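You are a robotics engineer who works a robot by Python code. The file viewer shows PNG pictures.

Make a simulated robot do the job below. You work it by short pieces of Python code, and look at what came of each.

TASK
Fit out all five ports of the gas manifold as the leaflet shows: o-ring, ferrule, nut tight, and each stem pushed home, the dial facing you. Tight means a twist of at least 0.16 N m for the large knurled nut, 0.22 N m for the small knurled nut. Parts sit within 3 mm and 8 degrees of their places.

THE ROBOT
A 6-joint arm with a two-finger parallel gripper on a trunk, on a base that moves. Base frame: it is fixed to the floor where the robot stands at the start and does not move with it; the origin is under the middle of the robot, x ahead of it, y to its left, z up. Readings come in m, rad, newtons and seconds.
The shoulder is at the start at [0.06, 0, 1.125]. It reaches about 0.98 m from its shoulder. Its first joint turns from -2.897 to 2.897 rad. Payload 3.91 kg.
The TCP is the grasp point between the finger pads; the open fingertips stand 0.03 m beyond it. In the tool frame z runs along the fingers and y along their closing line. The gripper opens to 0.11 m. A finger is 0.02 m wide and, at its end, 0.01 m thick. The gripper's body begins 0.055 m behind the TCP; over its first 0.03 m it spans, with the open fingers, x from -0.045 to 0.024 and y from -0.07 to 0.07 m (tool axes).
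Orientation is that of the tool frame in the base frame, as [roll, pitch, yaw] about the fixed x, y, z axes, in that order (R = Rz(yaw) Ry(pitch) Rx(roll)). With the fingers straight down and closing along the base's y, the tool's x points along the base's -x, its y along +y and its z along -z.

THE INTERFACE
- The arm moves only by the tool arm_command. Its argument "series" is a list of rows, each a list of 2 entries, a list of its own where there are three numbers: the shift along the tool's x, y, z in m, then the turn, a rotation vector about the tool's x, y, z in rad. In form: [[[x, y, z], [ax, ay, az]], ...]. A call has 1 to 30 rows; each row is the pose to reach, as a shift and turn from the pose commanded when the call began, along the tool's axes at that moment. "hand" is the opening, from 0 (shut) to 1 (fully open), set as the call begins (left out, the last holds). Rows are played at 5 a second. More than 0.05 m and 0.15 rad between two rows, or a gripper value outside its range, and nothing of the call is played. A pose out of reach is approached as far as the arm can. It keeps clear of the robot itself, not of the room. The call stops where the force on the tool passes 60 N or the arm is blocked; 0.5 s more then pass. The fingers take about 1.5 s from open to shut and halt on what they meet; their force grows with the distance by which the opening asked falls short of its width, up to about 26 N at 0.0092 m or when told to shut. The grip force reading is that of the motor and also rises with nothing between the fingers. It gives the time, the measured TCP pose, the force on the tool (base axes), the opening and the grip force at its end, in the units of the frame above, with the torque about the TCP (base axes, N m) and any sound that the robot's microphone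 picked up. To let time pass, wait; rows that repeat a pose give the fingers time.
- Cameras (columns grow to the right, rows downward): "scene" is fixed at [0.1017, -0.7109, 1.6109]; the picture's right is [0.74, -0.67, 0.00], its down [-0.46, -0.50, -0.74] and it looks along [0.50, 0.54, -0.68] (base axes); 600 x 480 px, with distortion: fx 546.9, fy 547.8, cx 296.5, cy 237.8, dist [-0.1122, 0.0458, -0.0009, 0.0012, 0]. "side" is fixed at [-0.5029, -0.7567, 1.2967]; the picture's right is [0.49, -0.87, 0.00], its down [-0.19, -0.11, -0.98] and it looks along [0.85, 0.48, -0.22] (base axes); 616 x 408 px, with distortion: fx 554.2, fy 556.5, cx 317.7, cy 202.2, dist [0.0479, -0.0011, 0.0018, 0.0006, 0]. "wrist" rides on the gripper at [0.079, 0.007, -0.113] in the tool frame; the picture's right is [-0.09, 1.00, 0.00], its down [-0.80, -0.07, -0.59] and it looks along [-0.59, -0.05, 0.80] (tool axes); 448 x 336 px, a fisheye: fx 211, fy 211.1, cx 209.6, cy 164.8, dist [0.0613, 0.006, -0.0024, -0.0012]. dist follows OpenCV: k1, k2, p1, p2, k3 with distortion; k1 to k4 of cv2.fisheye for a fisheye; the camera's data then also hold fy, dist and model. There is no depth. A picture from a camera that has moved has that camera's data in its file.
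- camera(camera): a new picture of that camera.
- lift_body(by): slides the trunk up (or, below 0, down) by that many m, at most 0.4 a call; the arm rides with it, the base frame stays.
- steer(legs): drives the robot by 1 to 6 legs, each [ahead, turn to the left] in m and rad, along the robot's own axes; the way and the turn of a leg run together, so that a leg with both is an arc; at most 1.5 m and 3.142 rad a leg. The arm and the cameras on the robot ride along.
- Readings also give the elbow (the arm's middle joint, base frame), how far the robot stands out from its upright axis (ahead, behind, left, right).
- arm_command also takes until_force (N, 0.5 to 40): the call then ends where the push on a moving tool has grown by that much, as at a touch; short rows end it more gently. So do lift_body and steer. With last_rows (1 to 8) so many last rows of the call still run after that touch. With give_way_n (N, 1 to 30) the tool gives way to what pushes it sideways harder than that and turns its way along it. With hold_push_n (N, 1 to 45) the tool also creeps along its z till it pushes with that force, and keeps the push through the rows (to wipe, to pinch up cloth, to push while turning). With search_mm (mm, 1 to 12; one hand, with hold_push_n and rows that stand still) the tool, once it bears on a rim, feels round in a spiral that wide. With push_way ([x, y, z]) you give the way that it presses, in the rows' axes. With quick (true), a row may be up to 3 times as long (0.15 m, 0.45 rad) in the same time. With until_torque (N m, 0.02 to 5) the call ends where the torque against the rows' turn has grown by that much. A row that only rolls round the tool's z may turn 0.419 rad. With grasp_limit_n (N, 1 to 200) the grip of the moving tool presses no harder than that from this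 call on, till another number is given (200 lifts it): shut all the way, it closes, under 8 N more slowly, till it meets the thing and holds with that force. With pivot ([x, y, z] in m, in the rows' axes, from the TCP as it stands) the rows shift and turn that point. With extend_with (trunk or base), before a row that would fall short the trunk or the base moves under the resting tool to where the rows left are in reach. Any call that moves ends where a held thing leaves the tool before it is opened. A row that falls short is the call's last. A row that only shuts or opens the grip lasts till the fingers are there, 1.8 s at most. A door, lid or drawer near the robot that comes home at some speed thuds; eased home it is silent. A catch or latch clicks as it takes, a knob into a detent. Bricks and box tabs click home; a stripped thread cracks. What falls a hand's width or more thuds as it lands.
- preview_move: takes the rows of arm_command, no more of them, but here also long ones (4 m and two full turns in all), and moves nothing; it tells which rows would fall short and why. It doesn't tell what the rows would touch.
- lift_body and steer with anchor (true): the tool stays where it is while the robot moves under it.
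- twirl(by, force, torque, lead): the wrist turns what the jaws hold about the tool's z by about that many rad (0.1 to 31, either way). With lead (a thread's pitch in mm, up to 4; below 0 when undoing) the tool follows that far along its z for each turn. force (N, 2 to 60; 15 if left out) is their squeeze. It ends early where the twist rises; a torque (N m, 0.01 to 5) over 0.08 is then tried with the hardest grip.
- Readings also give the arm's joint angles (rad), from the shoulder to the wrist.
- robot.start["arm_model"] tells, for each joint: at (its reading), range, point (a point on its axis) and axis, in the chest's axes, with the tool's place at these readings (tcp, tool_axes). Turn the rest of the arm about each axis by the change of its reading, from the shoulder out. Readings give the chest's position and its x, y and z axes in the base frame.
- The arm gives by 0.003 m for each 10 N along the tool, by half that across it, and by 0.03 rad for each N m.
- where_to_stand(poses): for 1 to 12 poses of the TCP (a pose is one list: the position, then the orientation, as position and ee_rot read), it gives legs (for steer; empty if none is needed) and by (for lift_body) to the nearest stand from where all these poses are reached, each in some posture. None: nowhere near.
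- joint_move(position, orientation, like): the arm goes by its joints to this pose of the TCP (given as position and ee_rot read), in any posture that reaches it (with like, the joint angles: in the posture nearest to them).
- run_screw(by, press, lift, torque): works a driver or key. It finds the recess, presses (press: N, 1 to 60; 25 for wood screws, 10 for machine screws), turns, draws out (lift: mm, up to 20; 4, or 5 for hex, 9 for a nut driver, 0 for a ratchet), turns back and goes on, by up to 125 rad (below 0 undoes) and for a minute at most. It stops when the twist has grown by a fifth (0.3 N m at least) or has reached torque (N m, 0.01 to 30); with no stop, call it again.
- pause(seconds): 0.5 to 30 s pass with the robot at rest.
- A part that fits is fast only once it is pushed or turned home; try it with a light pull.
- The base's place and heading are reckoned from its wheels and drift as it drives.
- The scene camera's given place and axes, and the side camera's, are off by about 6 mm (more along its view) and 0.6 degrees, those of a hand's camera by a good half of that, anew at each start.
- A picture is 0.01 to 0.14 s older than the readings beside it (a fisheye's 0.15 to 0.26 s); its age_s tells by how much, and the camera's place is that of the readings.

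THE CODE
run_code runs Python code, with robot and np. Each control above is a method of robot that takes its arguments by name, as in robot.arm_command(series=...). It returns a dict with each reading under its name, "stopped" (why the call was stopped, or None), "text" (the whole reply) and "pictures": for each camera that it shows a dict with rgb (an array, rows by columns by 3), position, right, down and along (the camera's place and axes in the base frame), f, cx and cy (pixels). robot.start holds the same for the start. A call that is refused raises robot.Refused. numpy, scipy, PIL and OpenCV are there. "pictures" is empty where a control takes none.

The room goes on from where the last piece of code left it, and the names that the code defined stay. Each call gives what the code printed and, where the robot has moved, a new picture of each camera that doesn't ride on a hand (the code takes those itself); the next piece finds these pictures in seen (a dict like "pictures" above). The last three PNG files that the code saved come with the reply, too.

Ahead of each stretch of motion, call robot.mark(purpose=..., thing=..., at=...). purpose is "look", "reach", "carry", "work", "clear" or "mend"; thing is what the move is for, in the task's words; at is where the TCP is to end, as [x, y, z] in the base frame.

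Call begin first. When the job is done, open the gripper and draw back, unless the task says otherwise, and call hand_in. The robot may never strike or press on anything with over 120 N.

Request:
begin()

```text
The code runs in /workdir/runs/start0.
clock: 0.0
position: [0.4628, -0.0563, 1.1464]
ee_rot: [-3.14, -0.001, -3.141]
wrist_force: [0.9, 0.3, 0.5]
ft_torque: [0.01, 0.0, 0.0]
finger_gap: 0.1101
gripper_force: 0.1
joint angles: [0.14, 0.093, 0.0, 2.049, 0.0, 0.998, -0.14]
elbow: [0.1346, -0.0087, 1.5216]
trunk travel left (down, up): [-0.55, 0.06]
robot x, y, heading: [-0.0046, -0.0011, 0.003]
stands out: [0.511, 0.26, 0.263, 0.263]
chest position: [0.0009, -0.0004, 1.1253]
chest axes: [[1.0, 0.0, -0.0001], [0.0, 1.0, 0.0], [0.0001, 0.0, 1.0]]
at 0 s; pictures: scene, side
```

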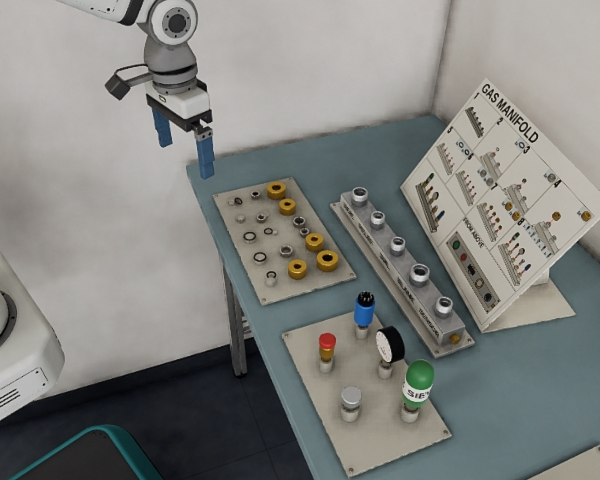

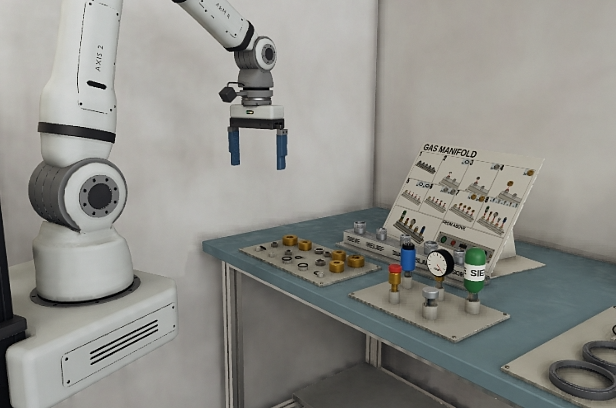

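```python
import cv2, pprint
from PIL import Image
print({k:(v if k!='pictures' else None) for k,v in robot.start.items()})
P={}
for c in ['scene','side','wrist']:
    r=robot.camera(camera=c); P[c]=r['pictures'][c]
    print(c,{k:v for k,v in P[c].items() if k!='rgb'})
def save(img,name,s=1,box=None):
    if box: img=img[box[1]:box[3],box[0]:box[2]]
    if s!=1: img=cv2.resize(img,None,fx=s,fy=s,interpolation=cv2.INTER_CUBIC)
    Image.fromarray(img).save(name)
save(P['wrist']['rgb'],'w.png',3)
save(P['scene']['rgb'],'s.png',5,(390,70,600,340))
save(P['side']['rgb'],'d.png',5,(330,130,560,340))
```

```text
{'stopped': None, 'text': 'clock: 0.0\nposition: [0.4628, -0.0563, 1.1464]\nee_rot: [-3.14, -0.001, -3.141]\nwrist_force: [0.9, 0.3, 0.5]\nft_torque: [0.01, 0.0, 0.0]\nfinger_gap: 0.1101\ngripper_force: 0.1\njoint angles: [0.14, 0.093, 0.0, 2.049, 0.0, 0.998, -0.14]\nelbow: [0.1346, -0.0087, 1.5216]\ntrunk travel left (down, up): [-0.55, 0.06]\nrobot x, y, heading: [-0.0046, -0.0011, 0.003]\nstands out: [0.511, 0.26, 0.263, 0.263]\nchest position: [0.0009, -0.0004, 1.1253]\nchest axes: [[1.0, 0.0, -0.0001], [0.0, 1.0, 0.0], [0.0001, 0.0, 1.0]]', 'clock': 0.0, 'position': [0.4628, -0.0563, 1.1464], 'ee_rot': [-3.14, -0.001, -3.141], 'wrist_force': [0.9, 0.3, 0.5], 'ft_torque': [0.01, 0.0, 0.0], 'finger_gap': 0.1101, 'gripper_force': 0.1, 'joint angles': [0.14, 0.093, 0.0, 2.049, 0.0, 0.998, -0.14], 'elbow': [0.1346, -0.0087, 1.5216], 'trunk travel left (down, up)': [-0.55, 0.06], 'robot x, y, heading': [-0.0046, -0.0011, 0.003], 'stands out': [0.511, 0.26, 0.263, 0.263], 'chest position': [0.0009, -0.0004, 1.1253], 'chest axes': [[1.0, 0.0, -0.0001], [0.0, 1.0, 0.0], [0.0001, 0.0, 1.0]], 'pictures': None, 'arm_model': {'at': [0.13945, 0.0932, 0.0, 2.04971, 0.0, 0.9985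, -0.13963], 'range': [[-2.86234, 2.86234], [-1.46608, 2.05949], [0.0, 0.0], [0.03491, 2.56563], [-2.86234, 2.86234], [-2.00713, 2.00713], [-3.00197, 3.00197]], 'point': [[0.0599, 0.0, -0.1598], [0.0599, 0.0, 0.0002], [0.071, -0.0016, 0.1196], [0.134, -0.0104, 0.3949], [0.2529, -0.0271, 0.3626], [0.4623, -0.0565, 0.2264], [0.4624, -0.0565, 0.1564]], 'axis': [[0.0001, 0.0, -1.0], [0.1391, 0.9903, 0.0], [0.0, 0.0, 0.0], [0.1391, 0.9903, 0.0], [0.8326, -0.1169, -0.5414], [0.139, 0.9903, 0.0], [0.0001, 0.0, -1.0]], 'slides': [False, False, False, False, False, False, False], 'tcp': [0.4624, -0.0565, 0.0214], 'tool_axes': [[-1.0, -0.0001, -0.0001], [-0.0001, 1.0, 0.0], [0.0001, 0.0, -1.0]]}}
scene {'position': array([ 0.1017, -0.7109,  1.6109]), 'right': array([ 0.7389, -0.6738,  0.    ]), 'down': array([-0.4556, -0.4997, -0.7367]), 'along': array([ 0.4964,  0.5444, -0.6762]), 'f': 546.9, 'cx': 296.5, 'cy': 237.8, 'fy': 547.8, 'dist': array([-0.1122,  0.0458, -0.0009,  0.0012,  0.    ]), 'model': 'radial', 'age_s': 0.105}
side {'position': array([-0.5029, -0.7567,  1.2967]), 'right': array([ 0.4911, -0.8711,  0.    ]), 'down': array([-0.1879, -0.1059, -0.9765]), 'along': array([ 0.8506,  0.4795, -0.2157]), 'f': 554.2, 'cx': 317.7, 'cy': 202.2, 'fy': 556.5, 'dist': array([ 0.0479, -0.0011,  0.0018,  0.0006,  0.    ]), 'model': 'radial', 'age_s': 0.076}
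wrist {'position': array([ 0.3846, -0.0499,  1.2585]), 'right': array([0.0868, 0.9962, 0.    ]), 'down': array([ 0.8018, -0.0698,  0.5934]), 'along': array([ 0.5912, -0.0514, -0.8049]), 'f': 211.0, 'cx': 209.6, 'cy': 164.8, 'fy': 211.1, 'dist': array([ 0.0613,  0.006 , -0.0024, -0.0012]), 'model': 'fisheye', 'age_s': 0.189}
at 0 s; pictures: w.png, s.png, d.png
```

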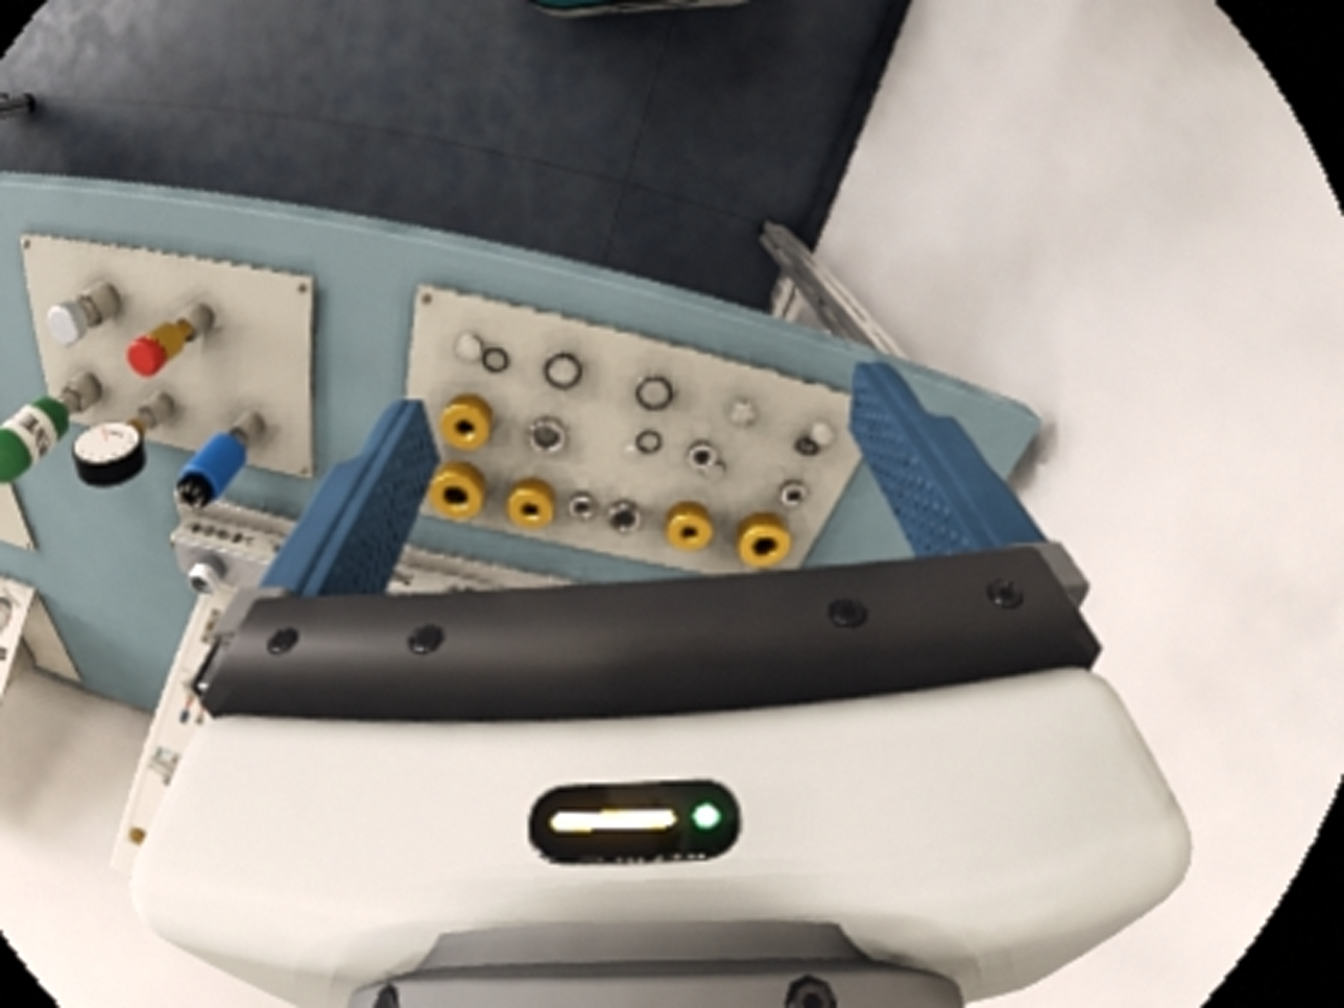

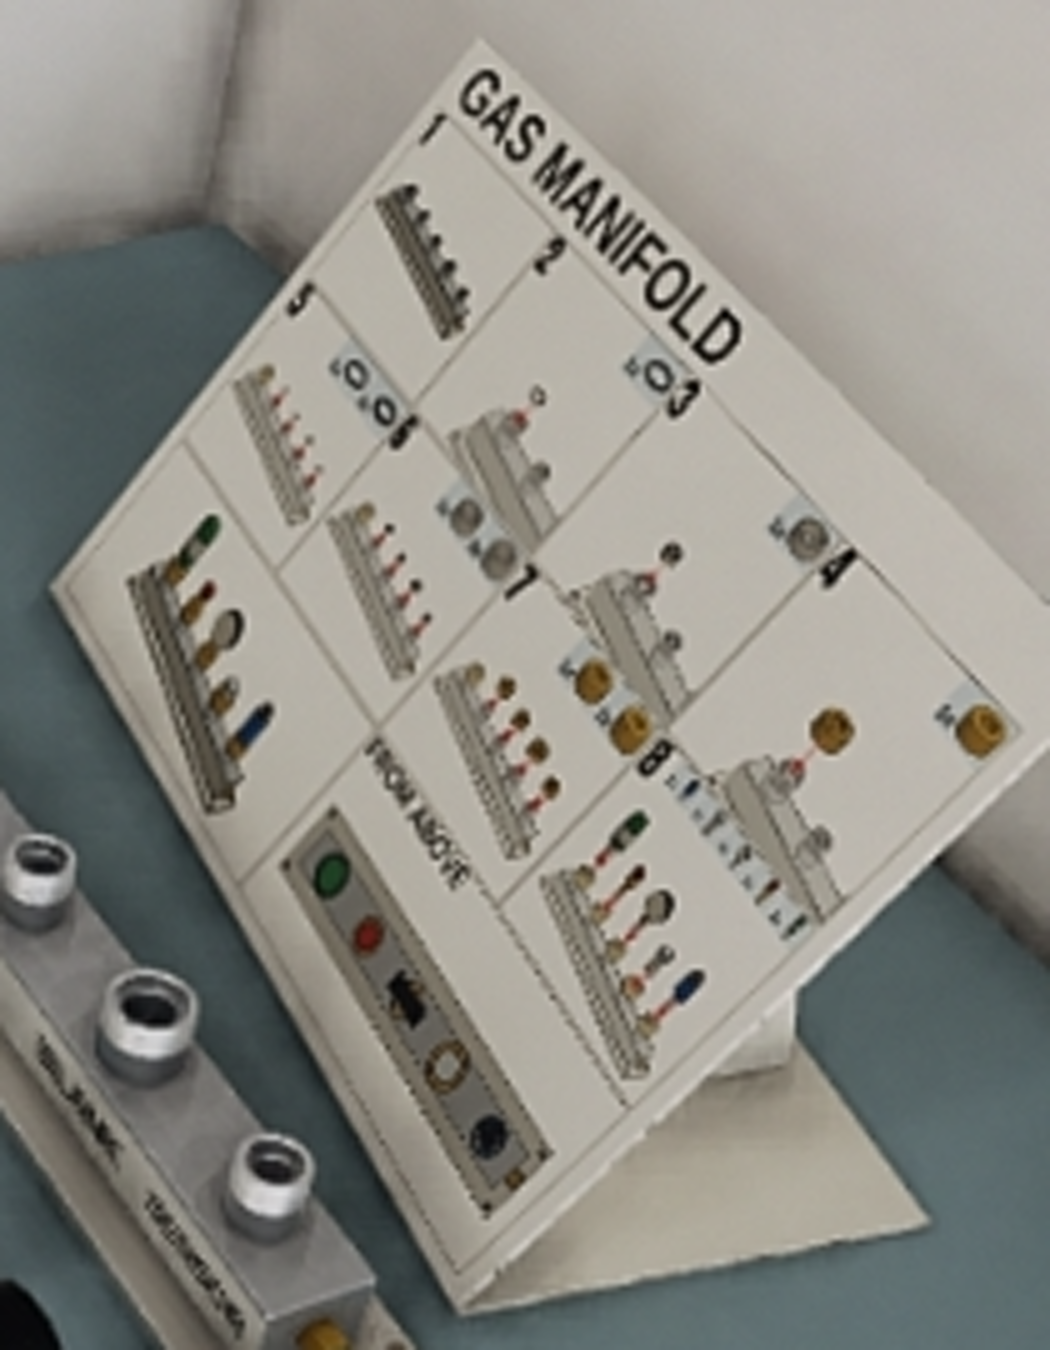

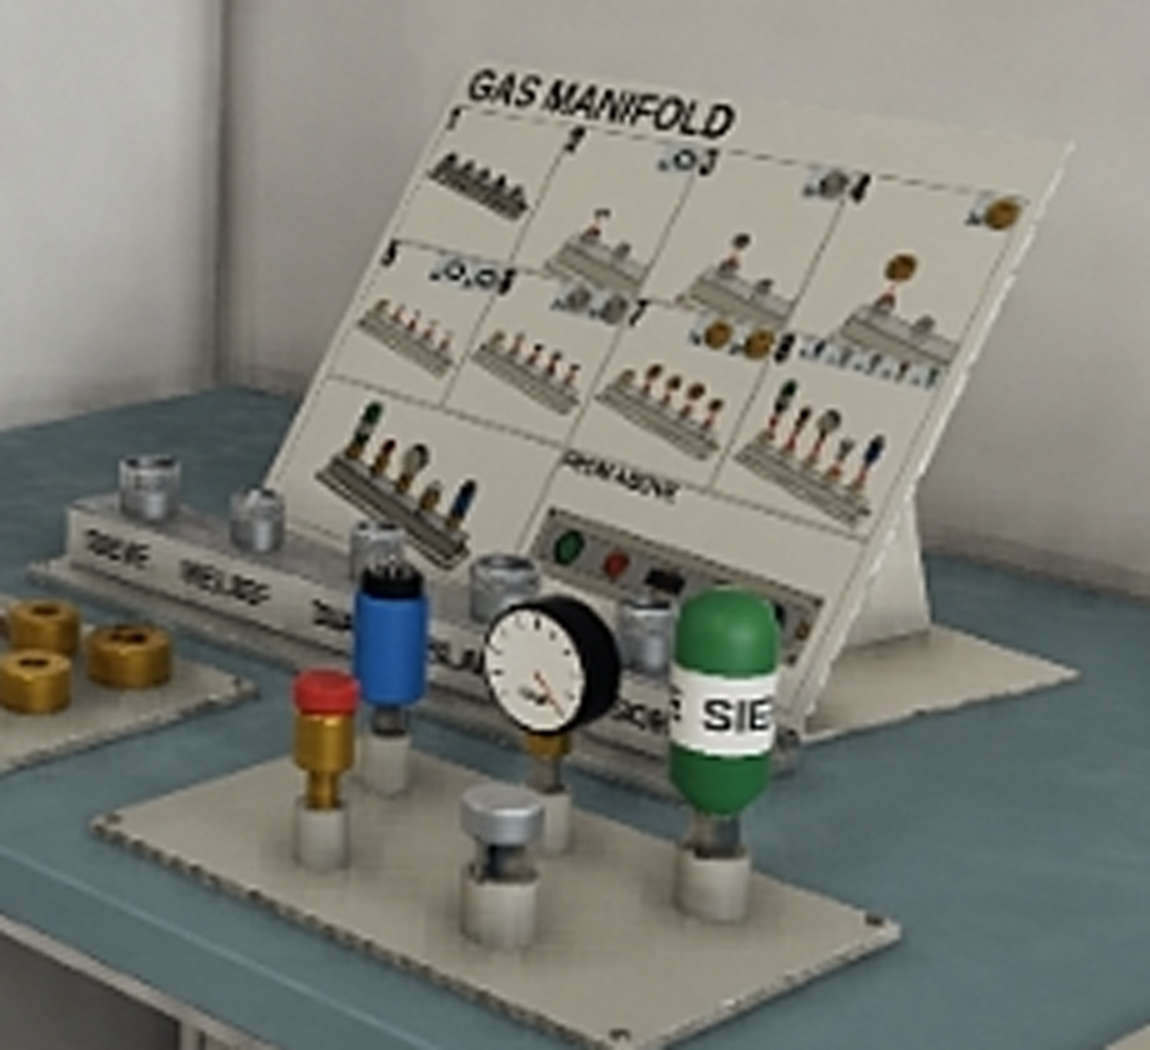

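```python
def avgpic(c,n=8):
    ims=[]
    for i in range(n):
        p=robot.camera(camera=c)['pictures'][c]; ims.append(p['rgb'].astype(np.float32))
    print(c,'noise',np.std(ims,axis=0).mean())
    p=dict(p); p['rgb']=np.clip(np.mean(ims,axis=0)+.5,0,255).astype(np.uint8); return p
A0={c:avgpic(c) for c in ['scene','side','wrist']}
def proj(p,X):
    X=np.atleast_2d(X)-p['position']
    x=X@p['right'];y=X@p['down'];z=X@p['along']
    d=p['dist']
    if p['model']=='fisheye':
        r=np.hypot(x,y);th=np.arctan2(r,z);t2=th*th
        td=th*(1+d[0]*t2+d[1]*t2**2+d[2]*t2**3+d[3]*t2**4)
        u=td*x/np.maximum(r,1e-12);v=td*y/np.maximum(r,1e-12)
    else:
        a=x/z;b=y/z;r2=a*a+b*b;k=1+d[0]*r2+d[1]*r2**2+d[4]*r2**3
        u=a*k+2*d[2]*a*b+d[3]*(r2+2*a*a);v=b*k+d[2]*(r2+2*b*b)+2*d[3]*a*b
    return np.stack([p['f']*u+p['cx'],p['fy']*v+p['cy']],-1)
def ray(p,uv):
    u=(uv[0]-p['cx'])/p['f'];v=(uv[1]-p['cy'])/p['fy'];d=p['dist']
    if p['model']=='fisheye':
        td=np.hypot(u,v);th=td
        for i in range(30):
            t2=th*th;th=td/(1+d[0]*t2+d[1]*t2**2+d[2]*t2**3+d[3]*t2**4)
        c=np.array([np.sin(th)*u/td,np.sin(th)*v/td,np.cos(th)])
    else:
        a,b=u,v
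        for i in range(30):
            r2=a*a+b*b;k=1+d[0]*r2+d[1]*r2**2+d[4]*r2**3
            a,b=(u-2*d[2]*a*b-d[3]*(r2+2*a*a))/k,(v-d[2]*(r2+2*b*b)-2*d[3]*a*b)/k
        c=np.array([a,b,1.])
    w=c[0]*p['right']+c[1]*p['down']+c[2]*p['along'];return w/np.linalg.norm(w)
def onz(p,uv,z):
    r=ray(p,uv);return p['position']+r*(z-p['position'][2])/r[2]
def tri(obs):
    M=np.zeros((3,3));b=np.zeros(3)
    for p,uv in obs:
        r=ray(p,uv);Q=np.eye(3)-np.outer(r,r);M+=Q;b+=Q@p['position']
    X=np.linalg.solve(M,b)
    return X,[np.round(proj(p,X)[0]-uv,1) for p,uv in obs]
save(A0['scene']['rgb'],'s1.png',7,(205,165,365,315))
save(A0['scene']['rgb'],'s2.png',6,(275,180,485,480))
save(A0['side']['rgb'],'d1.png',8,(230,220,400,300))
```

```text
scene noise 0.6904645
side noise 0.6902398
wrist noise 6.134187
at 0 s; pictures: s1.png, s2.png, d1.png
```

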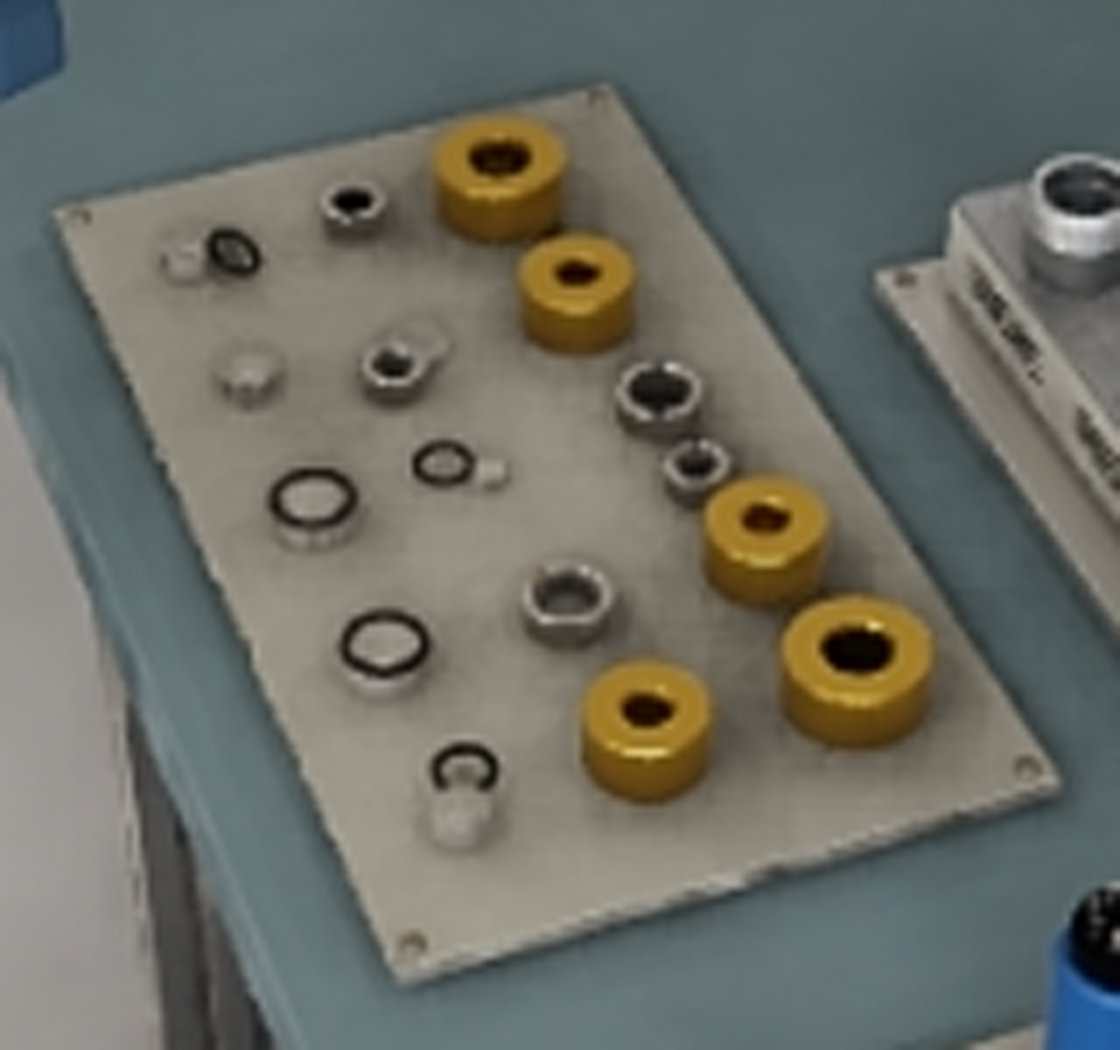

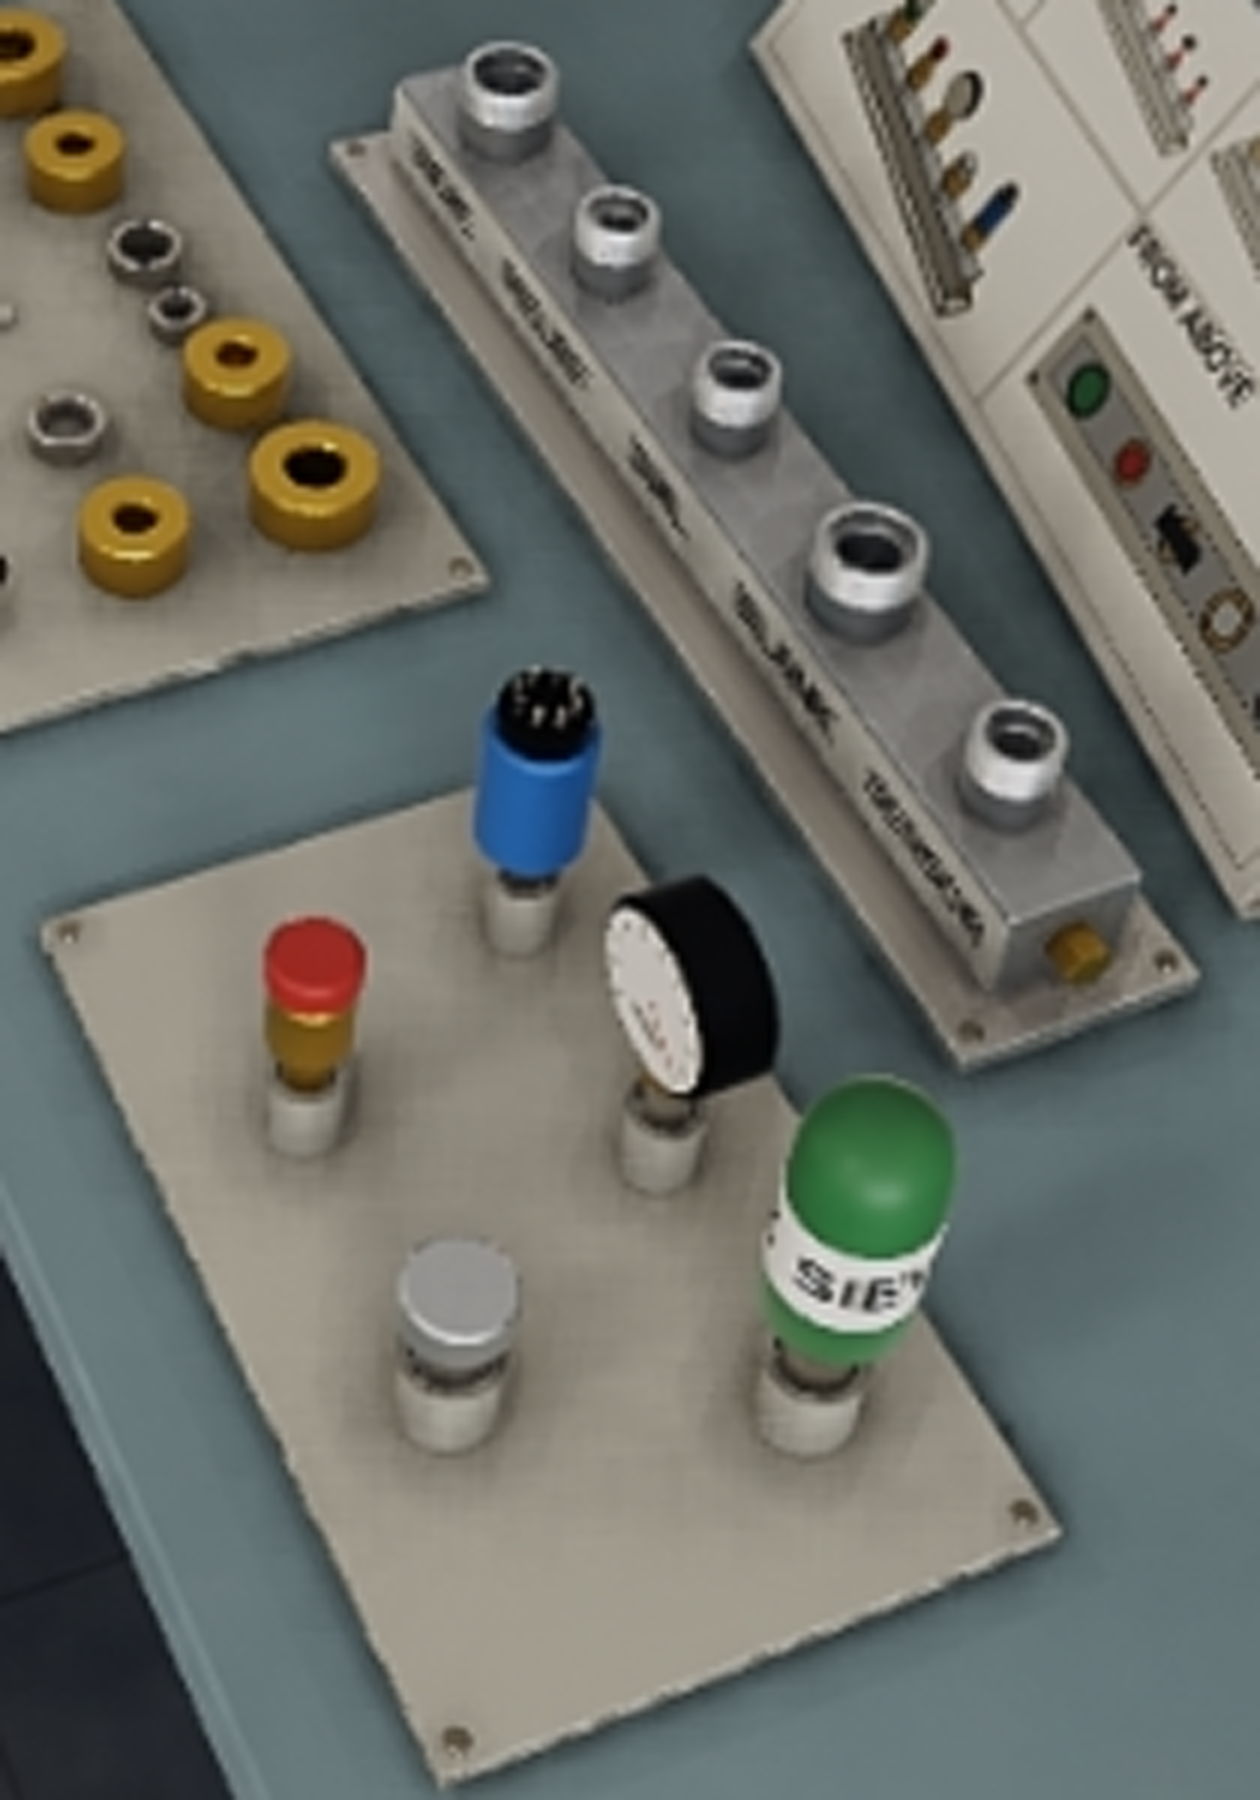

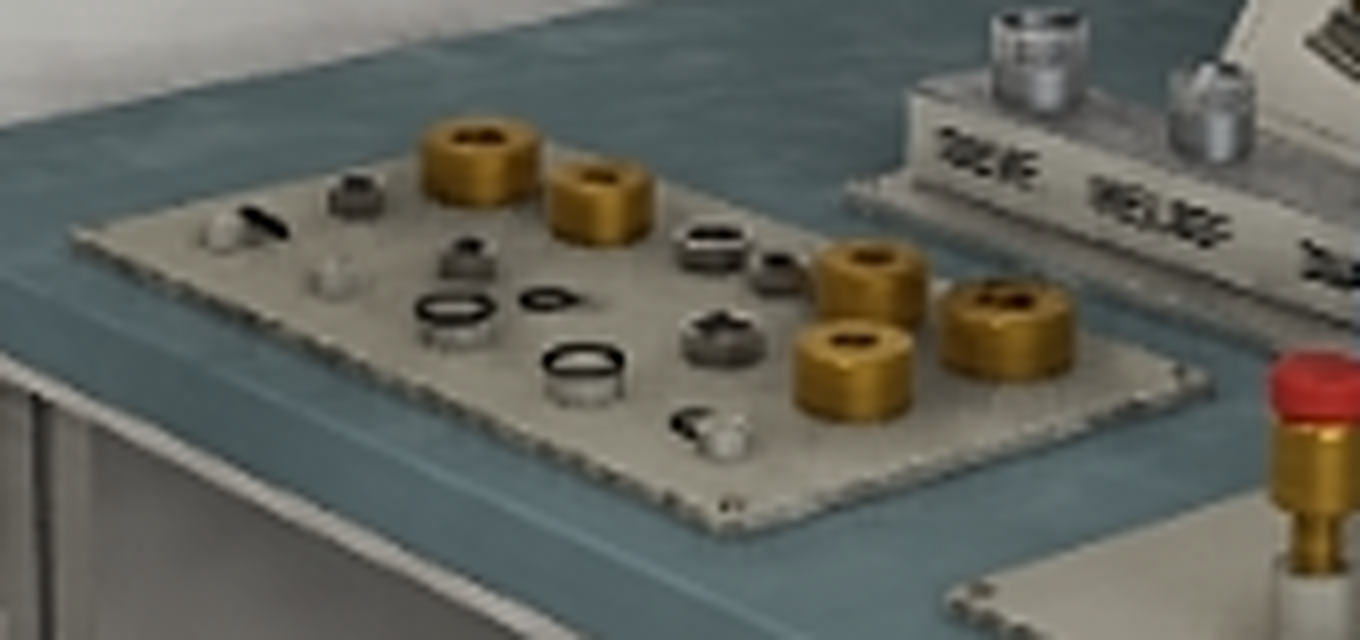

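```python
ims=[robot.camera(camera='wrist')['pictures']['wrist']['rgb'].astype(float) for i in range(6)]
print([round(i.mean(),1) for i in ims], np.std(ims,axis=0).mean(), np.abs(ims[0]-ims[1]).mean())
save(A0['wrist']['rgb'],'w1.png',8,(130,85,295,200))
S,D,W=A0['scene'],A0['side'],A0['wrist']
def un(x,y,s,x0,y0): return np.array([(x+.5)/s-.5+x0,(y+.5)/s-.5+y0])
s1=lambda x,y:un(x,y,7,205,165)
s2=lambda x,y:un(x,y,6,275,180)
d1=lambda x,y:un(x,y,8,230,220)
d0=lambda x,y:un(x,y,5,330,130)
w0=lambda x,y:un(x,y,3,0,0)
pts={'nutL1':(s1(499,157),d1(480,135),w0(765,545)),
'nutS1':(s1(577,272),d1(600,176),w0(689,532)),
'nutS2':(s1(765,518),d1(873,257),w0(531,508)),
'nutL2':(s1(857,650),d1(1007,297),w0(455,496)),
'nutS3':(s1(647,709),d1(853,340),w0(464,428)),
'ringL1':(s1(313,498),d1(455,307),w0(654,393)),
'ringL2':(s1(385,644),d1(583,360),w0(563,371)),
'ringS2':(s1(443,463),d1(548,299),w0(649,441)),
'screw':(s1(412,944),d1(730,503),w0(426,298)),
'screw2':(s2(68,932),d1(980,590),w0(303,288)),
}
for k,v in pts.items():
    print(k,*tri([(S,v[0]),(D,v[1]),(W,v[2])]), np.round(tri([(S,v[0]),(W,v[2])])[0],4))
for k,(a,b) in {'p1':(s2(510,68),d0(150,462)),'p2':(s2(619,210),d0(257,496)),'p3':(s2(739,366),d0(378,527)),'p4':(s2(869,541),d0(505,564)),'p5':(s2(1019,733),d0(648,603))}.items():
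    print(k,*tri([(S,a),(D,b)]))
```

```text
[np.float64(141.6), np.float64(159.8), np.float64(148.4), np.float64(149.1), np.float64(149.5), np.float64(155.3)] 5.805820287385986 18.248538477891156
nutL1 [0.7177964  0.02592611 0.88247707] [array([ 1.9, -0.4]), array([-2.2, -0.1]), array([-1.2, -0.3])] [0.7159 0.0285 0.883 ]
nutS1 [ 0.69840731 -0.03345447  0.88198248] [array([ 2.2, -0.3]), array([-2.1, -0.2]), array([-0.9, -0.5])] [ 0.6956 -0.0315  0.8839]
nutS2 [ 0.66529374 -0.15118265  0.88133042] [array([ 2.6, -0.3]), array([-2.3, -0. ]), array([-0.8, -0.5])] [ 0.6626 -0.1486  0.8832]
nutL2 [ 0.64728826 -0.20641407  0.88232885] [array([ 2.8, -0.6]), array([-2.1,  0. ]), array([-0.7, -0.9])] [ 0.645  -0.2038  0.8839]
nutS3 [ 0.58972465 -0.18490935  0.88251159] [array([ 2.8, -0.5]), array([-2. , -0.1]), array([-0.6, -1.1])] [ 0.5877 -0.1827  0.8843]
ringL1 [ 0.58083765 -0.05228305  0.87399778] [array([ 2.4, -0.2]), array([-2.2, -0.2]), array([-0.9, -0.6])] [ 0.5787 -0.0503  0.8758]
ringL2 [ 0.55890851 -0.1113219   0.87326752] [array([ 2.6, -0.3]), array([-2.1, -0.1]), array([-0.7, -0.8])] [ 0.5571 -0.1092  0.8748]
ringS2 [ 0.62402279 -0.05858849  0.86534659] [array([ 2.5, -0.1]), array([-2.2, -0.3]), array([-0.8, -0.6])] [ 0.6214 -0.0566  0.8678]
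screw [ 0.49905456 -0.19478471  0.86473967] [array([ 3., -0.]), array([-1.9, -0.4]), array([-0.3, -1.2])] [ 0.4974 -0.1926  0.8671]
screw2 [ 0.47750186 -0.28107908  0.86385833] [array([ 3.6, -0.3]), array([-2.1, -0.3]), array([-0.3, -1.5])] [ 0.4761 -0.2785  0.8658]
p1 [ 0.78970307 -0.15105302  0.93083143] [array([1.6, 1.3]), array([-1.4, -0.7])]
p2 [ 0.76383962 -0.22315757  0.92791478] [array([1.8, 1.3]), array([-1.5, -0.7])]
p3 [ 0.73371237 -0.29881029  0.92969727] [array([2.1, 1.6]), array([-1.8, -0.8])]
p4 [ 0.7047758  -0.37196285  0.92909055] [array([2.1, 1.5]), array([-1.9, -0.7])]
p5 [ 0.67735285 -0.44599422  0.92905272] [array([2.2, 1.6]), array([-2. , -0.6])]
at 0 s; pictures: w1.png
```

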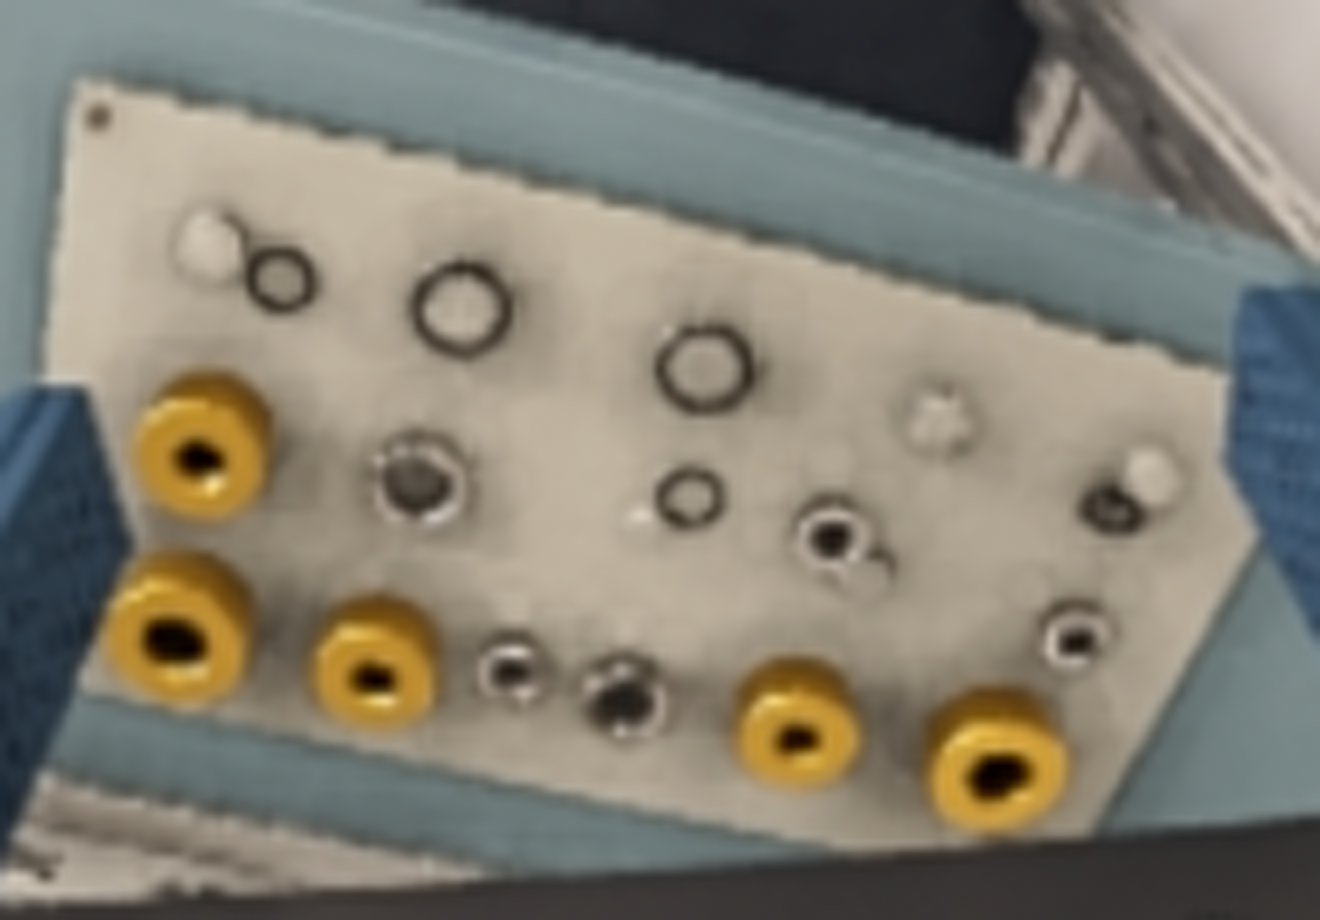

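```python
import time
from scipy.spatial.transform import Rotation as Rot
s0=lambda x,y:un(x,y,5,390,70)
TL=tri([(S,s0(478,38)),(D,d0(466,60))]);BR=tri([(S,s0(462,1305)),(D,d0(800,745))]);print(TL,BR)
BL=onz(S,s0(50,590),BR[0][2]);print(BL)
TL=TL[0];BR=BR[0]
def rect(p,O,U,V,nu,nv):
    u,v=np.meshgrid(np.linspace(0,1,nu),np.linspace(0,1,nv))
    X=O+u[...,None]*U+v[...,None]*V
    m=proj(p,X.reshape(-1,3)).reshape(nv,nu,2).astype(np.float32)
    return cv2.remap(p['rgb'],m[...,0],m[...,1],cv2.INTER_LANCZOS4)
save(rect(S,TL,BR-BL,BL-TL,1500,1150),'leaf.png')
save(rect(D,TL,BR-BL,BL-TL,1500,1150),'leaf2.png')
for uv in [(188,165),(240,295),(313,478)]: print('edge',onz(S,uv,0.86))
th=np.arctan2(-0.446+0.151,0.6774-0.7897)+np.pi/2;print('normal heading',th)
ori=[np.pi,0,np.pi+th]
for k,uv in {'sieve':(s2(805,1430)),'blank':s2(445,1425),'dial':s2(658,1170),'red':s2(305,1135),'blue':s2(517,935)}.items(): print(k,onz(S,uv,0.864))
ps=[[0.79,-0.151,0.96],[0.79,-0.151,1.1],[0.677,-0.446,0.95],[0.677,-0.446,1.1],[0.5,-0.18,0.89],[0.72,0.03,0.89],[0.52,-0.47,1.1]]
print(robot.where_to_stand(poses=[p+ori for p in ps])['text'])
```

```text
(array([ 1.06048651, -0.22412725,  1.1204011 ]), [array([1.4, 1.1]), array([-1.1, -0.5])]) (array([ 0.734342  , -0.50271309,  0.85530784]), [array([2.3, 1.6]), array([-2.1, -0.6])])
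[ 0.94389139 -0.13611472  0.85530784]
edge [0.63425878 0.25855542 0.86      ]
edge [ 0.47259478 -0.15084383  0.86      ]
edge [ 0.33652578 -0.48724991  0.86      ]
normal heading -0.36373929711253505
sieve [ 0.50493807 -0.51918568  0.864     ]
blank [ 0.43976877 -0.45654758  0.864     ]
dial [ 0.53589747 -0.44295221  0.864     ]
red [ 0.47444955 -0.37116727  0.864     ]
blue [ 0.5656236  -0.36401225  0.864     ]
legs: [[0.0, -0.464], [0.1677, 0.0], [0.0, 0.464]]
by: 0.0
at 0 s; pictures: scene, side, leaf.png, leaf2.png
```

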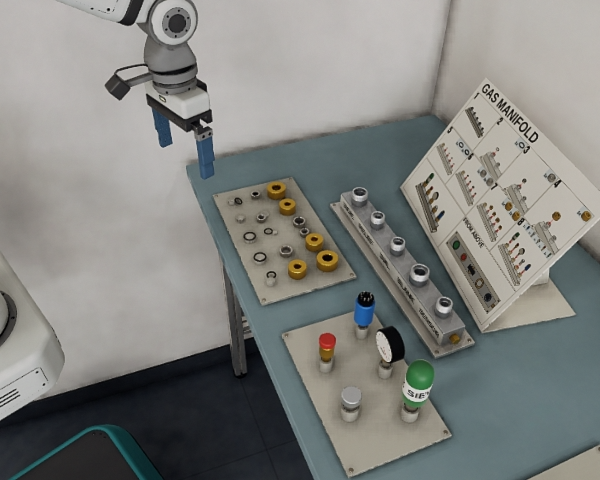

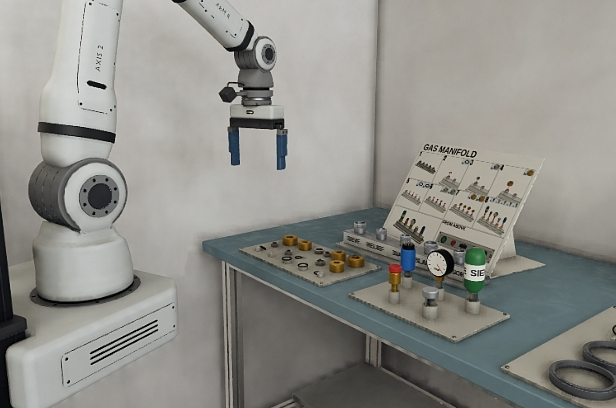

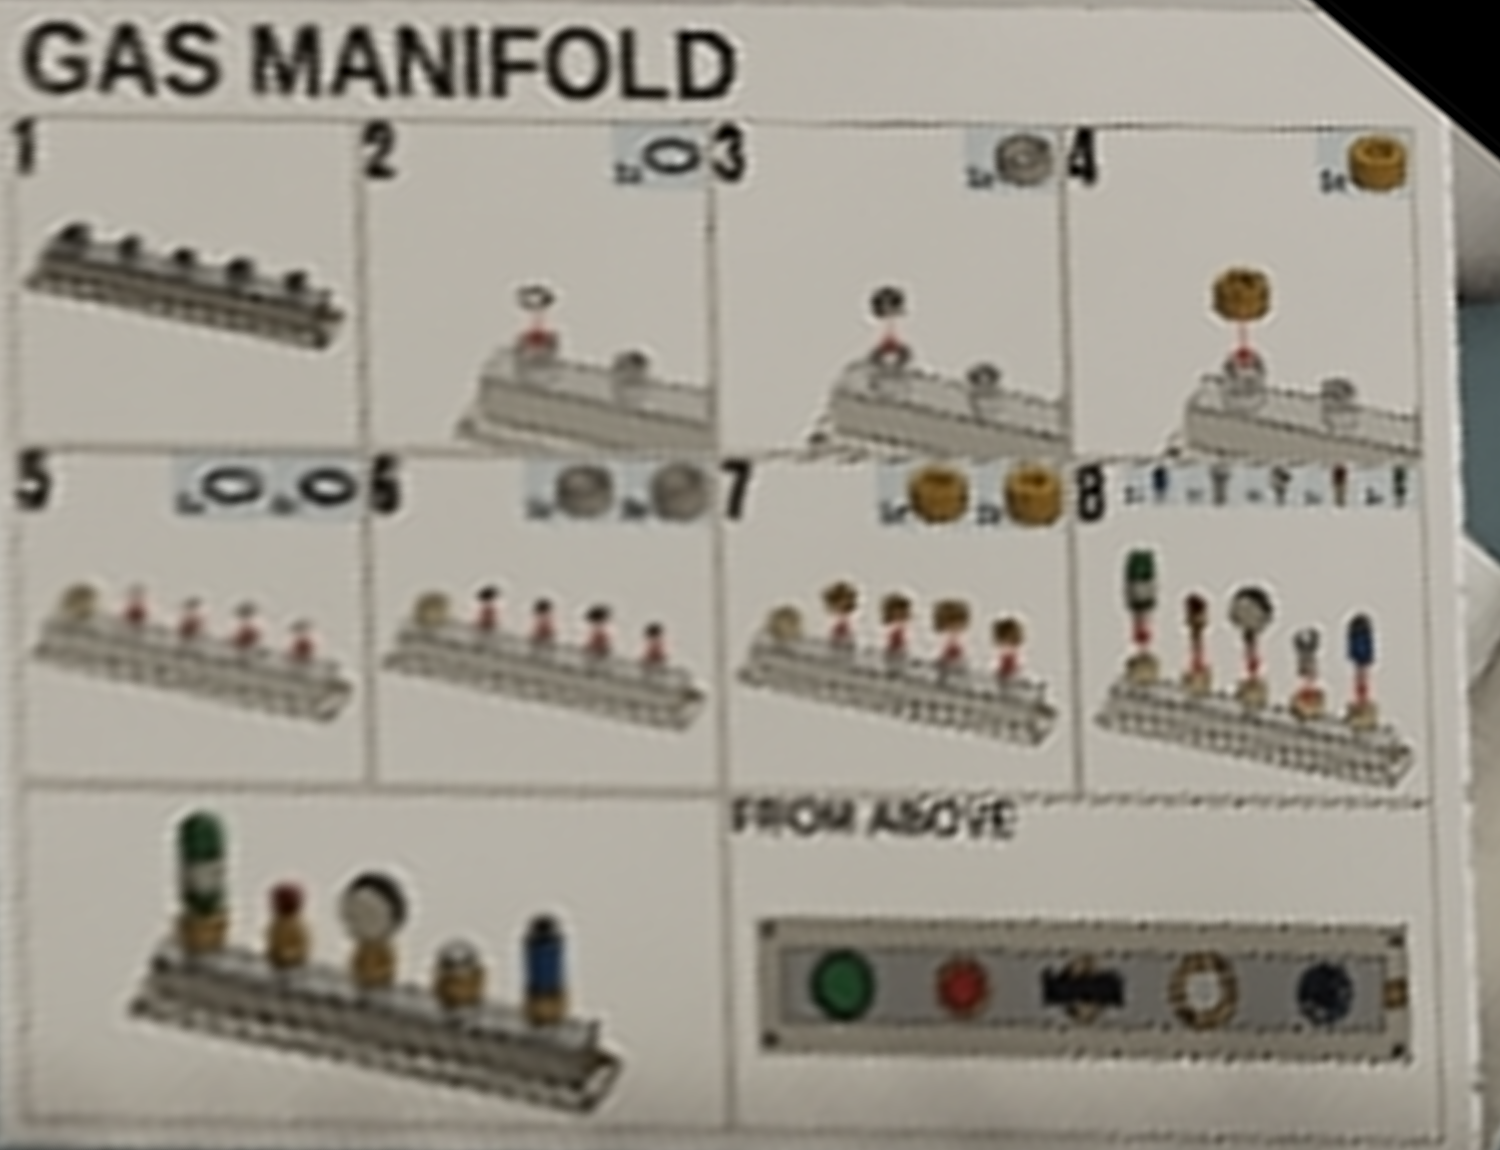

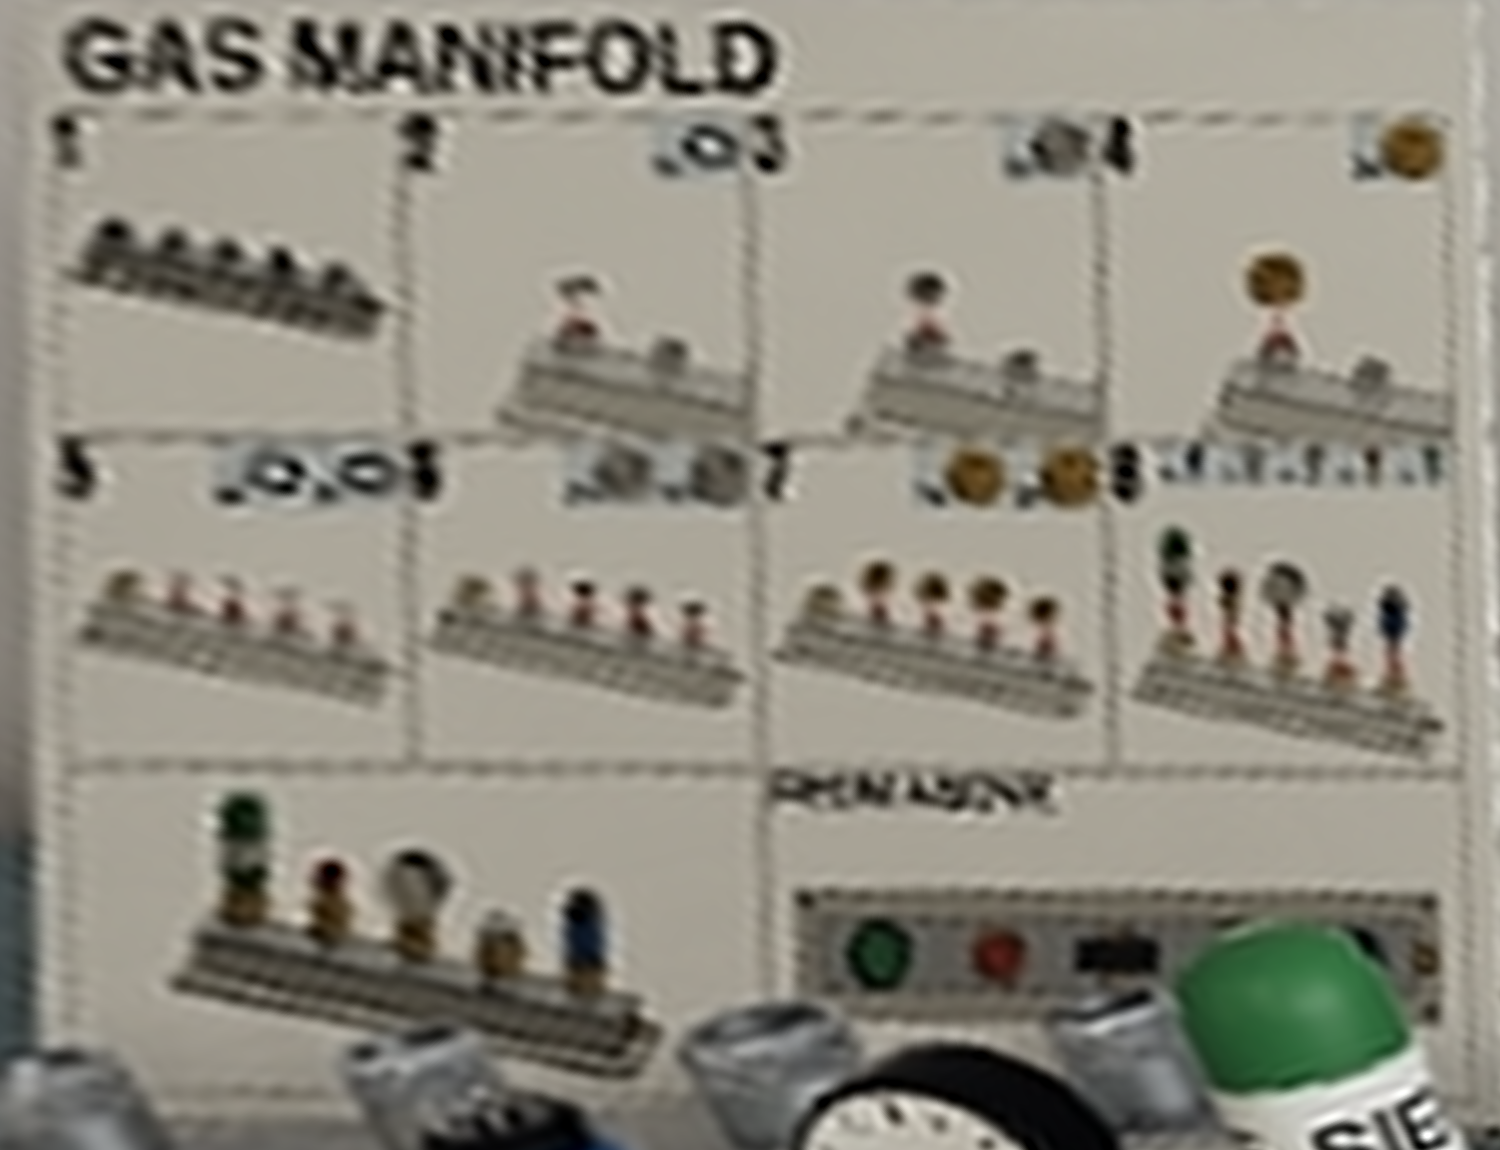

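```python
LOG=[]
def brief(r):
    global cur
    cur=r; LOG.append({k:v for k,v in r.items() if k not in('pictures',)})
    keys=['clock','position','ee_rot','wrist_force','ft_torque','finger_gap','gripper_force','stopped']
    print(' | '.join(f"{k}:{r.get(k)}" for k in keys))
    skip=('clock','position','ee_rot','wrist_force','ft_torque','finger_gap','gripper_force','joint angles','elbow','trunk travel','robot x','stands out','chest')
    ex=[l for l in r['text'].split('\n') if not l.startswith(skip)]
    if ex: print('   >>',' / '.join(ex))
    return r
robot.mark(purpose='reach',thing='large o-ring',at=[0.54,-0.24,1.146])
r=brief(robot.steer(legs=[[0.125,-0.37]])); print(r['text'])
def wpic(n=4):
    ims=[]
    for i in range(n):
        p=robot.camera(camera='wrist')['pictures']['wrist']; im=p['rgb'].astype(np.float32); ims.append(im)
    p=dict(p); p['f32']=np.mean(ims,axis=0); p['rgb']=np.clip(p['f32']+.5,0,255).astype(np.uint8)
    p['tp']=np.array(cur['position']); p['tR']=Rot.from_euler('xyz',cur['ee_rot']).as_matrix(); p['gap']=cur['finger_gap']
    return p
WP=[]
WP.append(wpic(8)); save(WP[-1]['rgb'],'w.png',3)
p=WP[-1]; print(p['tR'].T@(p['position']-p['tp']), p['tR'].T@np.array([p['right'],p['down'],p['along']]).T, p['age_s'])
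```

```text
clock:2.0 | position:[0.5379, -0.2314, 1.1465] | ee_rot:[3.142, 0.0, 2.769] | wrist_force:[0.1, -0.1, 0.1] | ft_torque:[0.0, 0.0, 0.03] | finger_gap:0.1101 | gripper_force:0.0 | stopped:None
clock: 2.0
position: [0.5379, -0.2314, 1.1465]
ee_rot: [3.142, 0.0, 2.769]
wrist_force: [0.1, -0.1, 0.1]
ft_torque: [0.0, 0.0, 0.03]
finger_gap: 0.1101
gripper_force: 0.0
joint angles: [0.14, 0.093, 0.0, 2.051, 0.0, 0.998, -0.14]
elbow: [0.2501, -0.0651, 1.5162]
trunk travel left (down, up): [-0.55, 0.06]
robot x, y, heading: [0.1289, -0.013, -0.371]
stands out: [0.511, 0.26, 0.263, 0.263]
chest position: [0.1277, -0.0085, 1.1249]
chest axes: [[0.931, -0.3651, 0.0003], [0.3651, 0.931, 0.0001], [-0.0003, 0.0, 1.0]]
[ 0.08016071  0.00781266 -0.11170319] [[-8.82178516e-02 -8.01132520e-01 -5.91856824e-01]
 [ 9.96164375e-01 -7.07419021e-02 -5.25457052e-02]
 [ 1.94216045e-04 -5.94271233e-01  8.04321471e-01]] 0.185
at 2 s; pictures: scene, side, w.png
```

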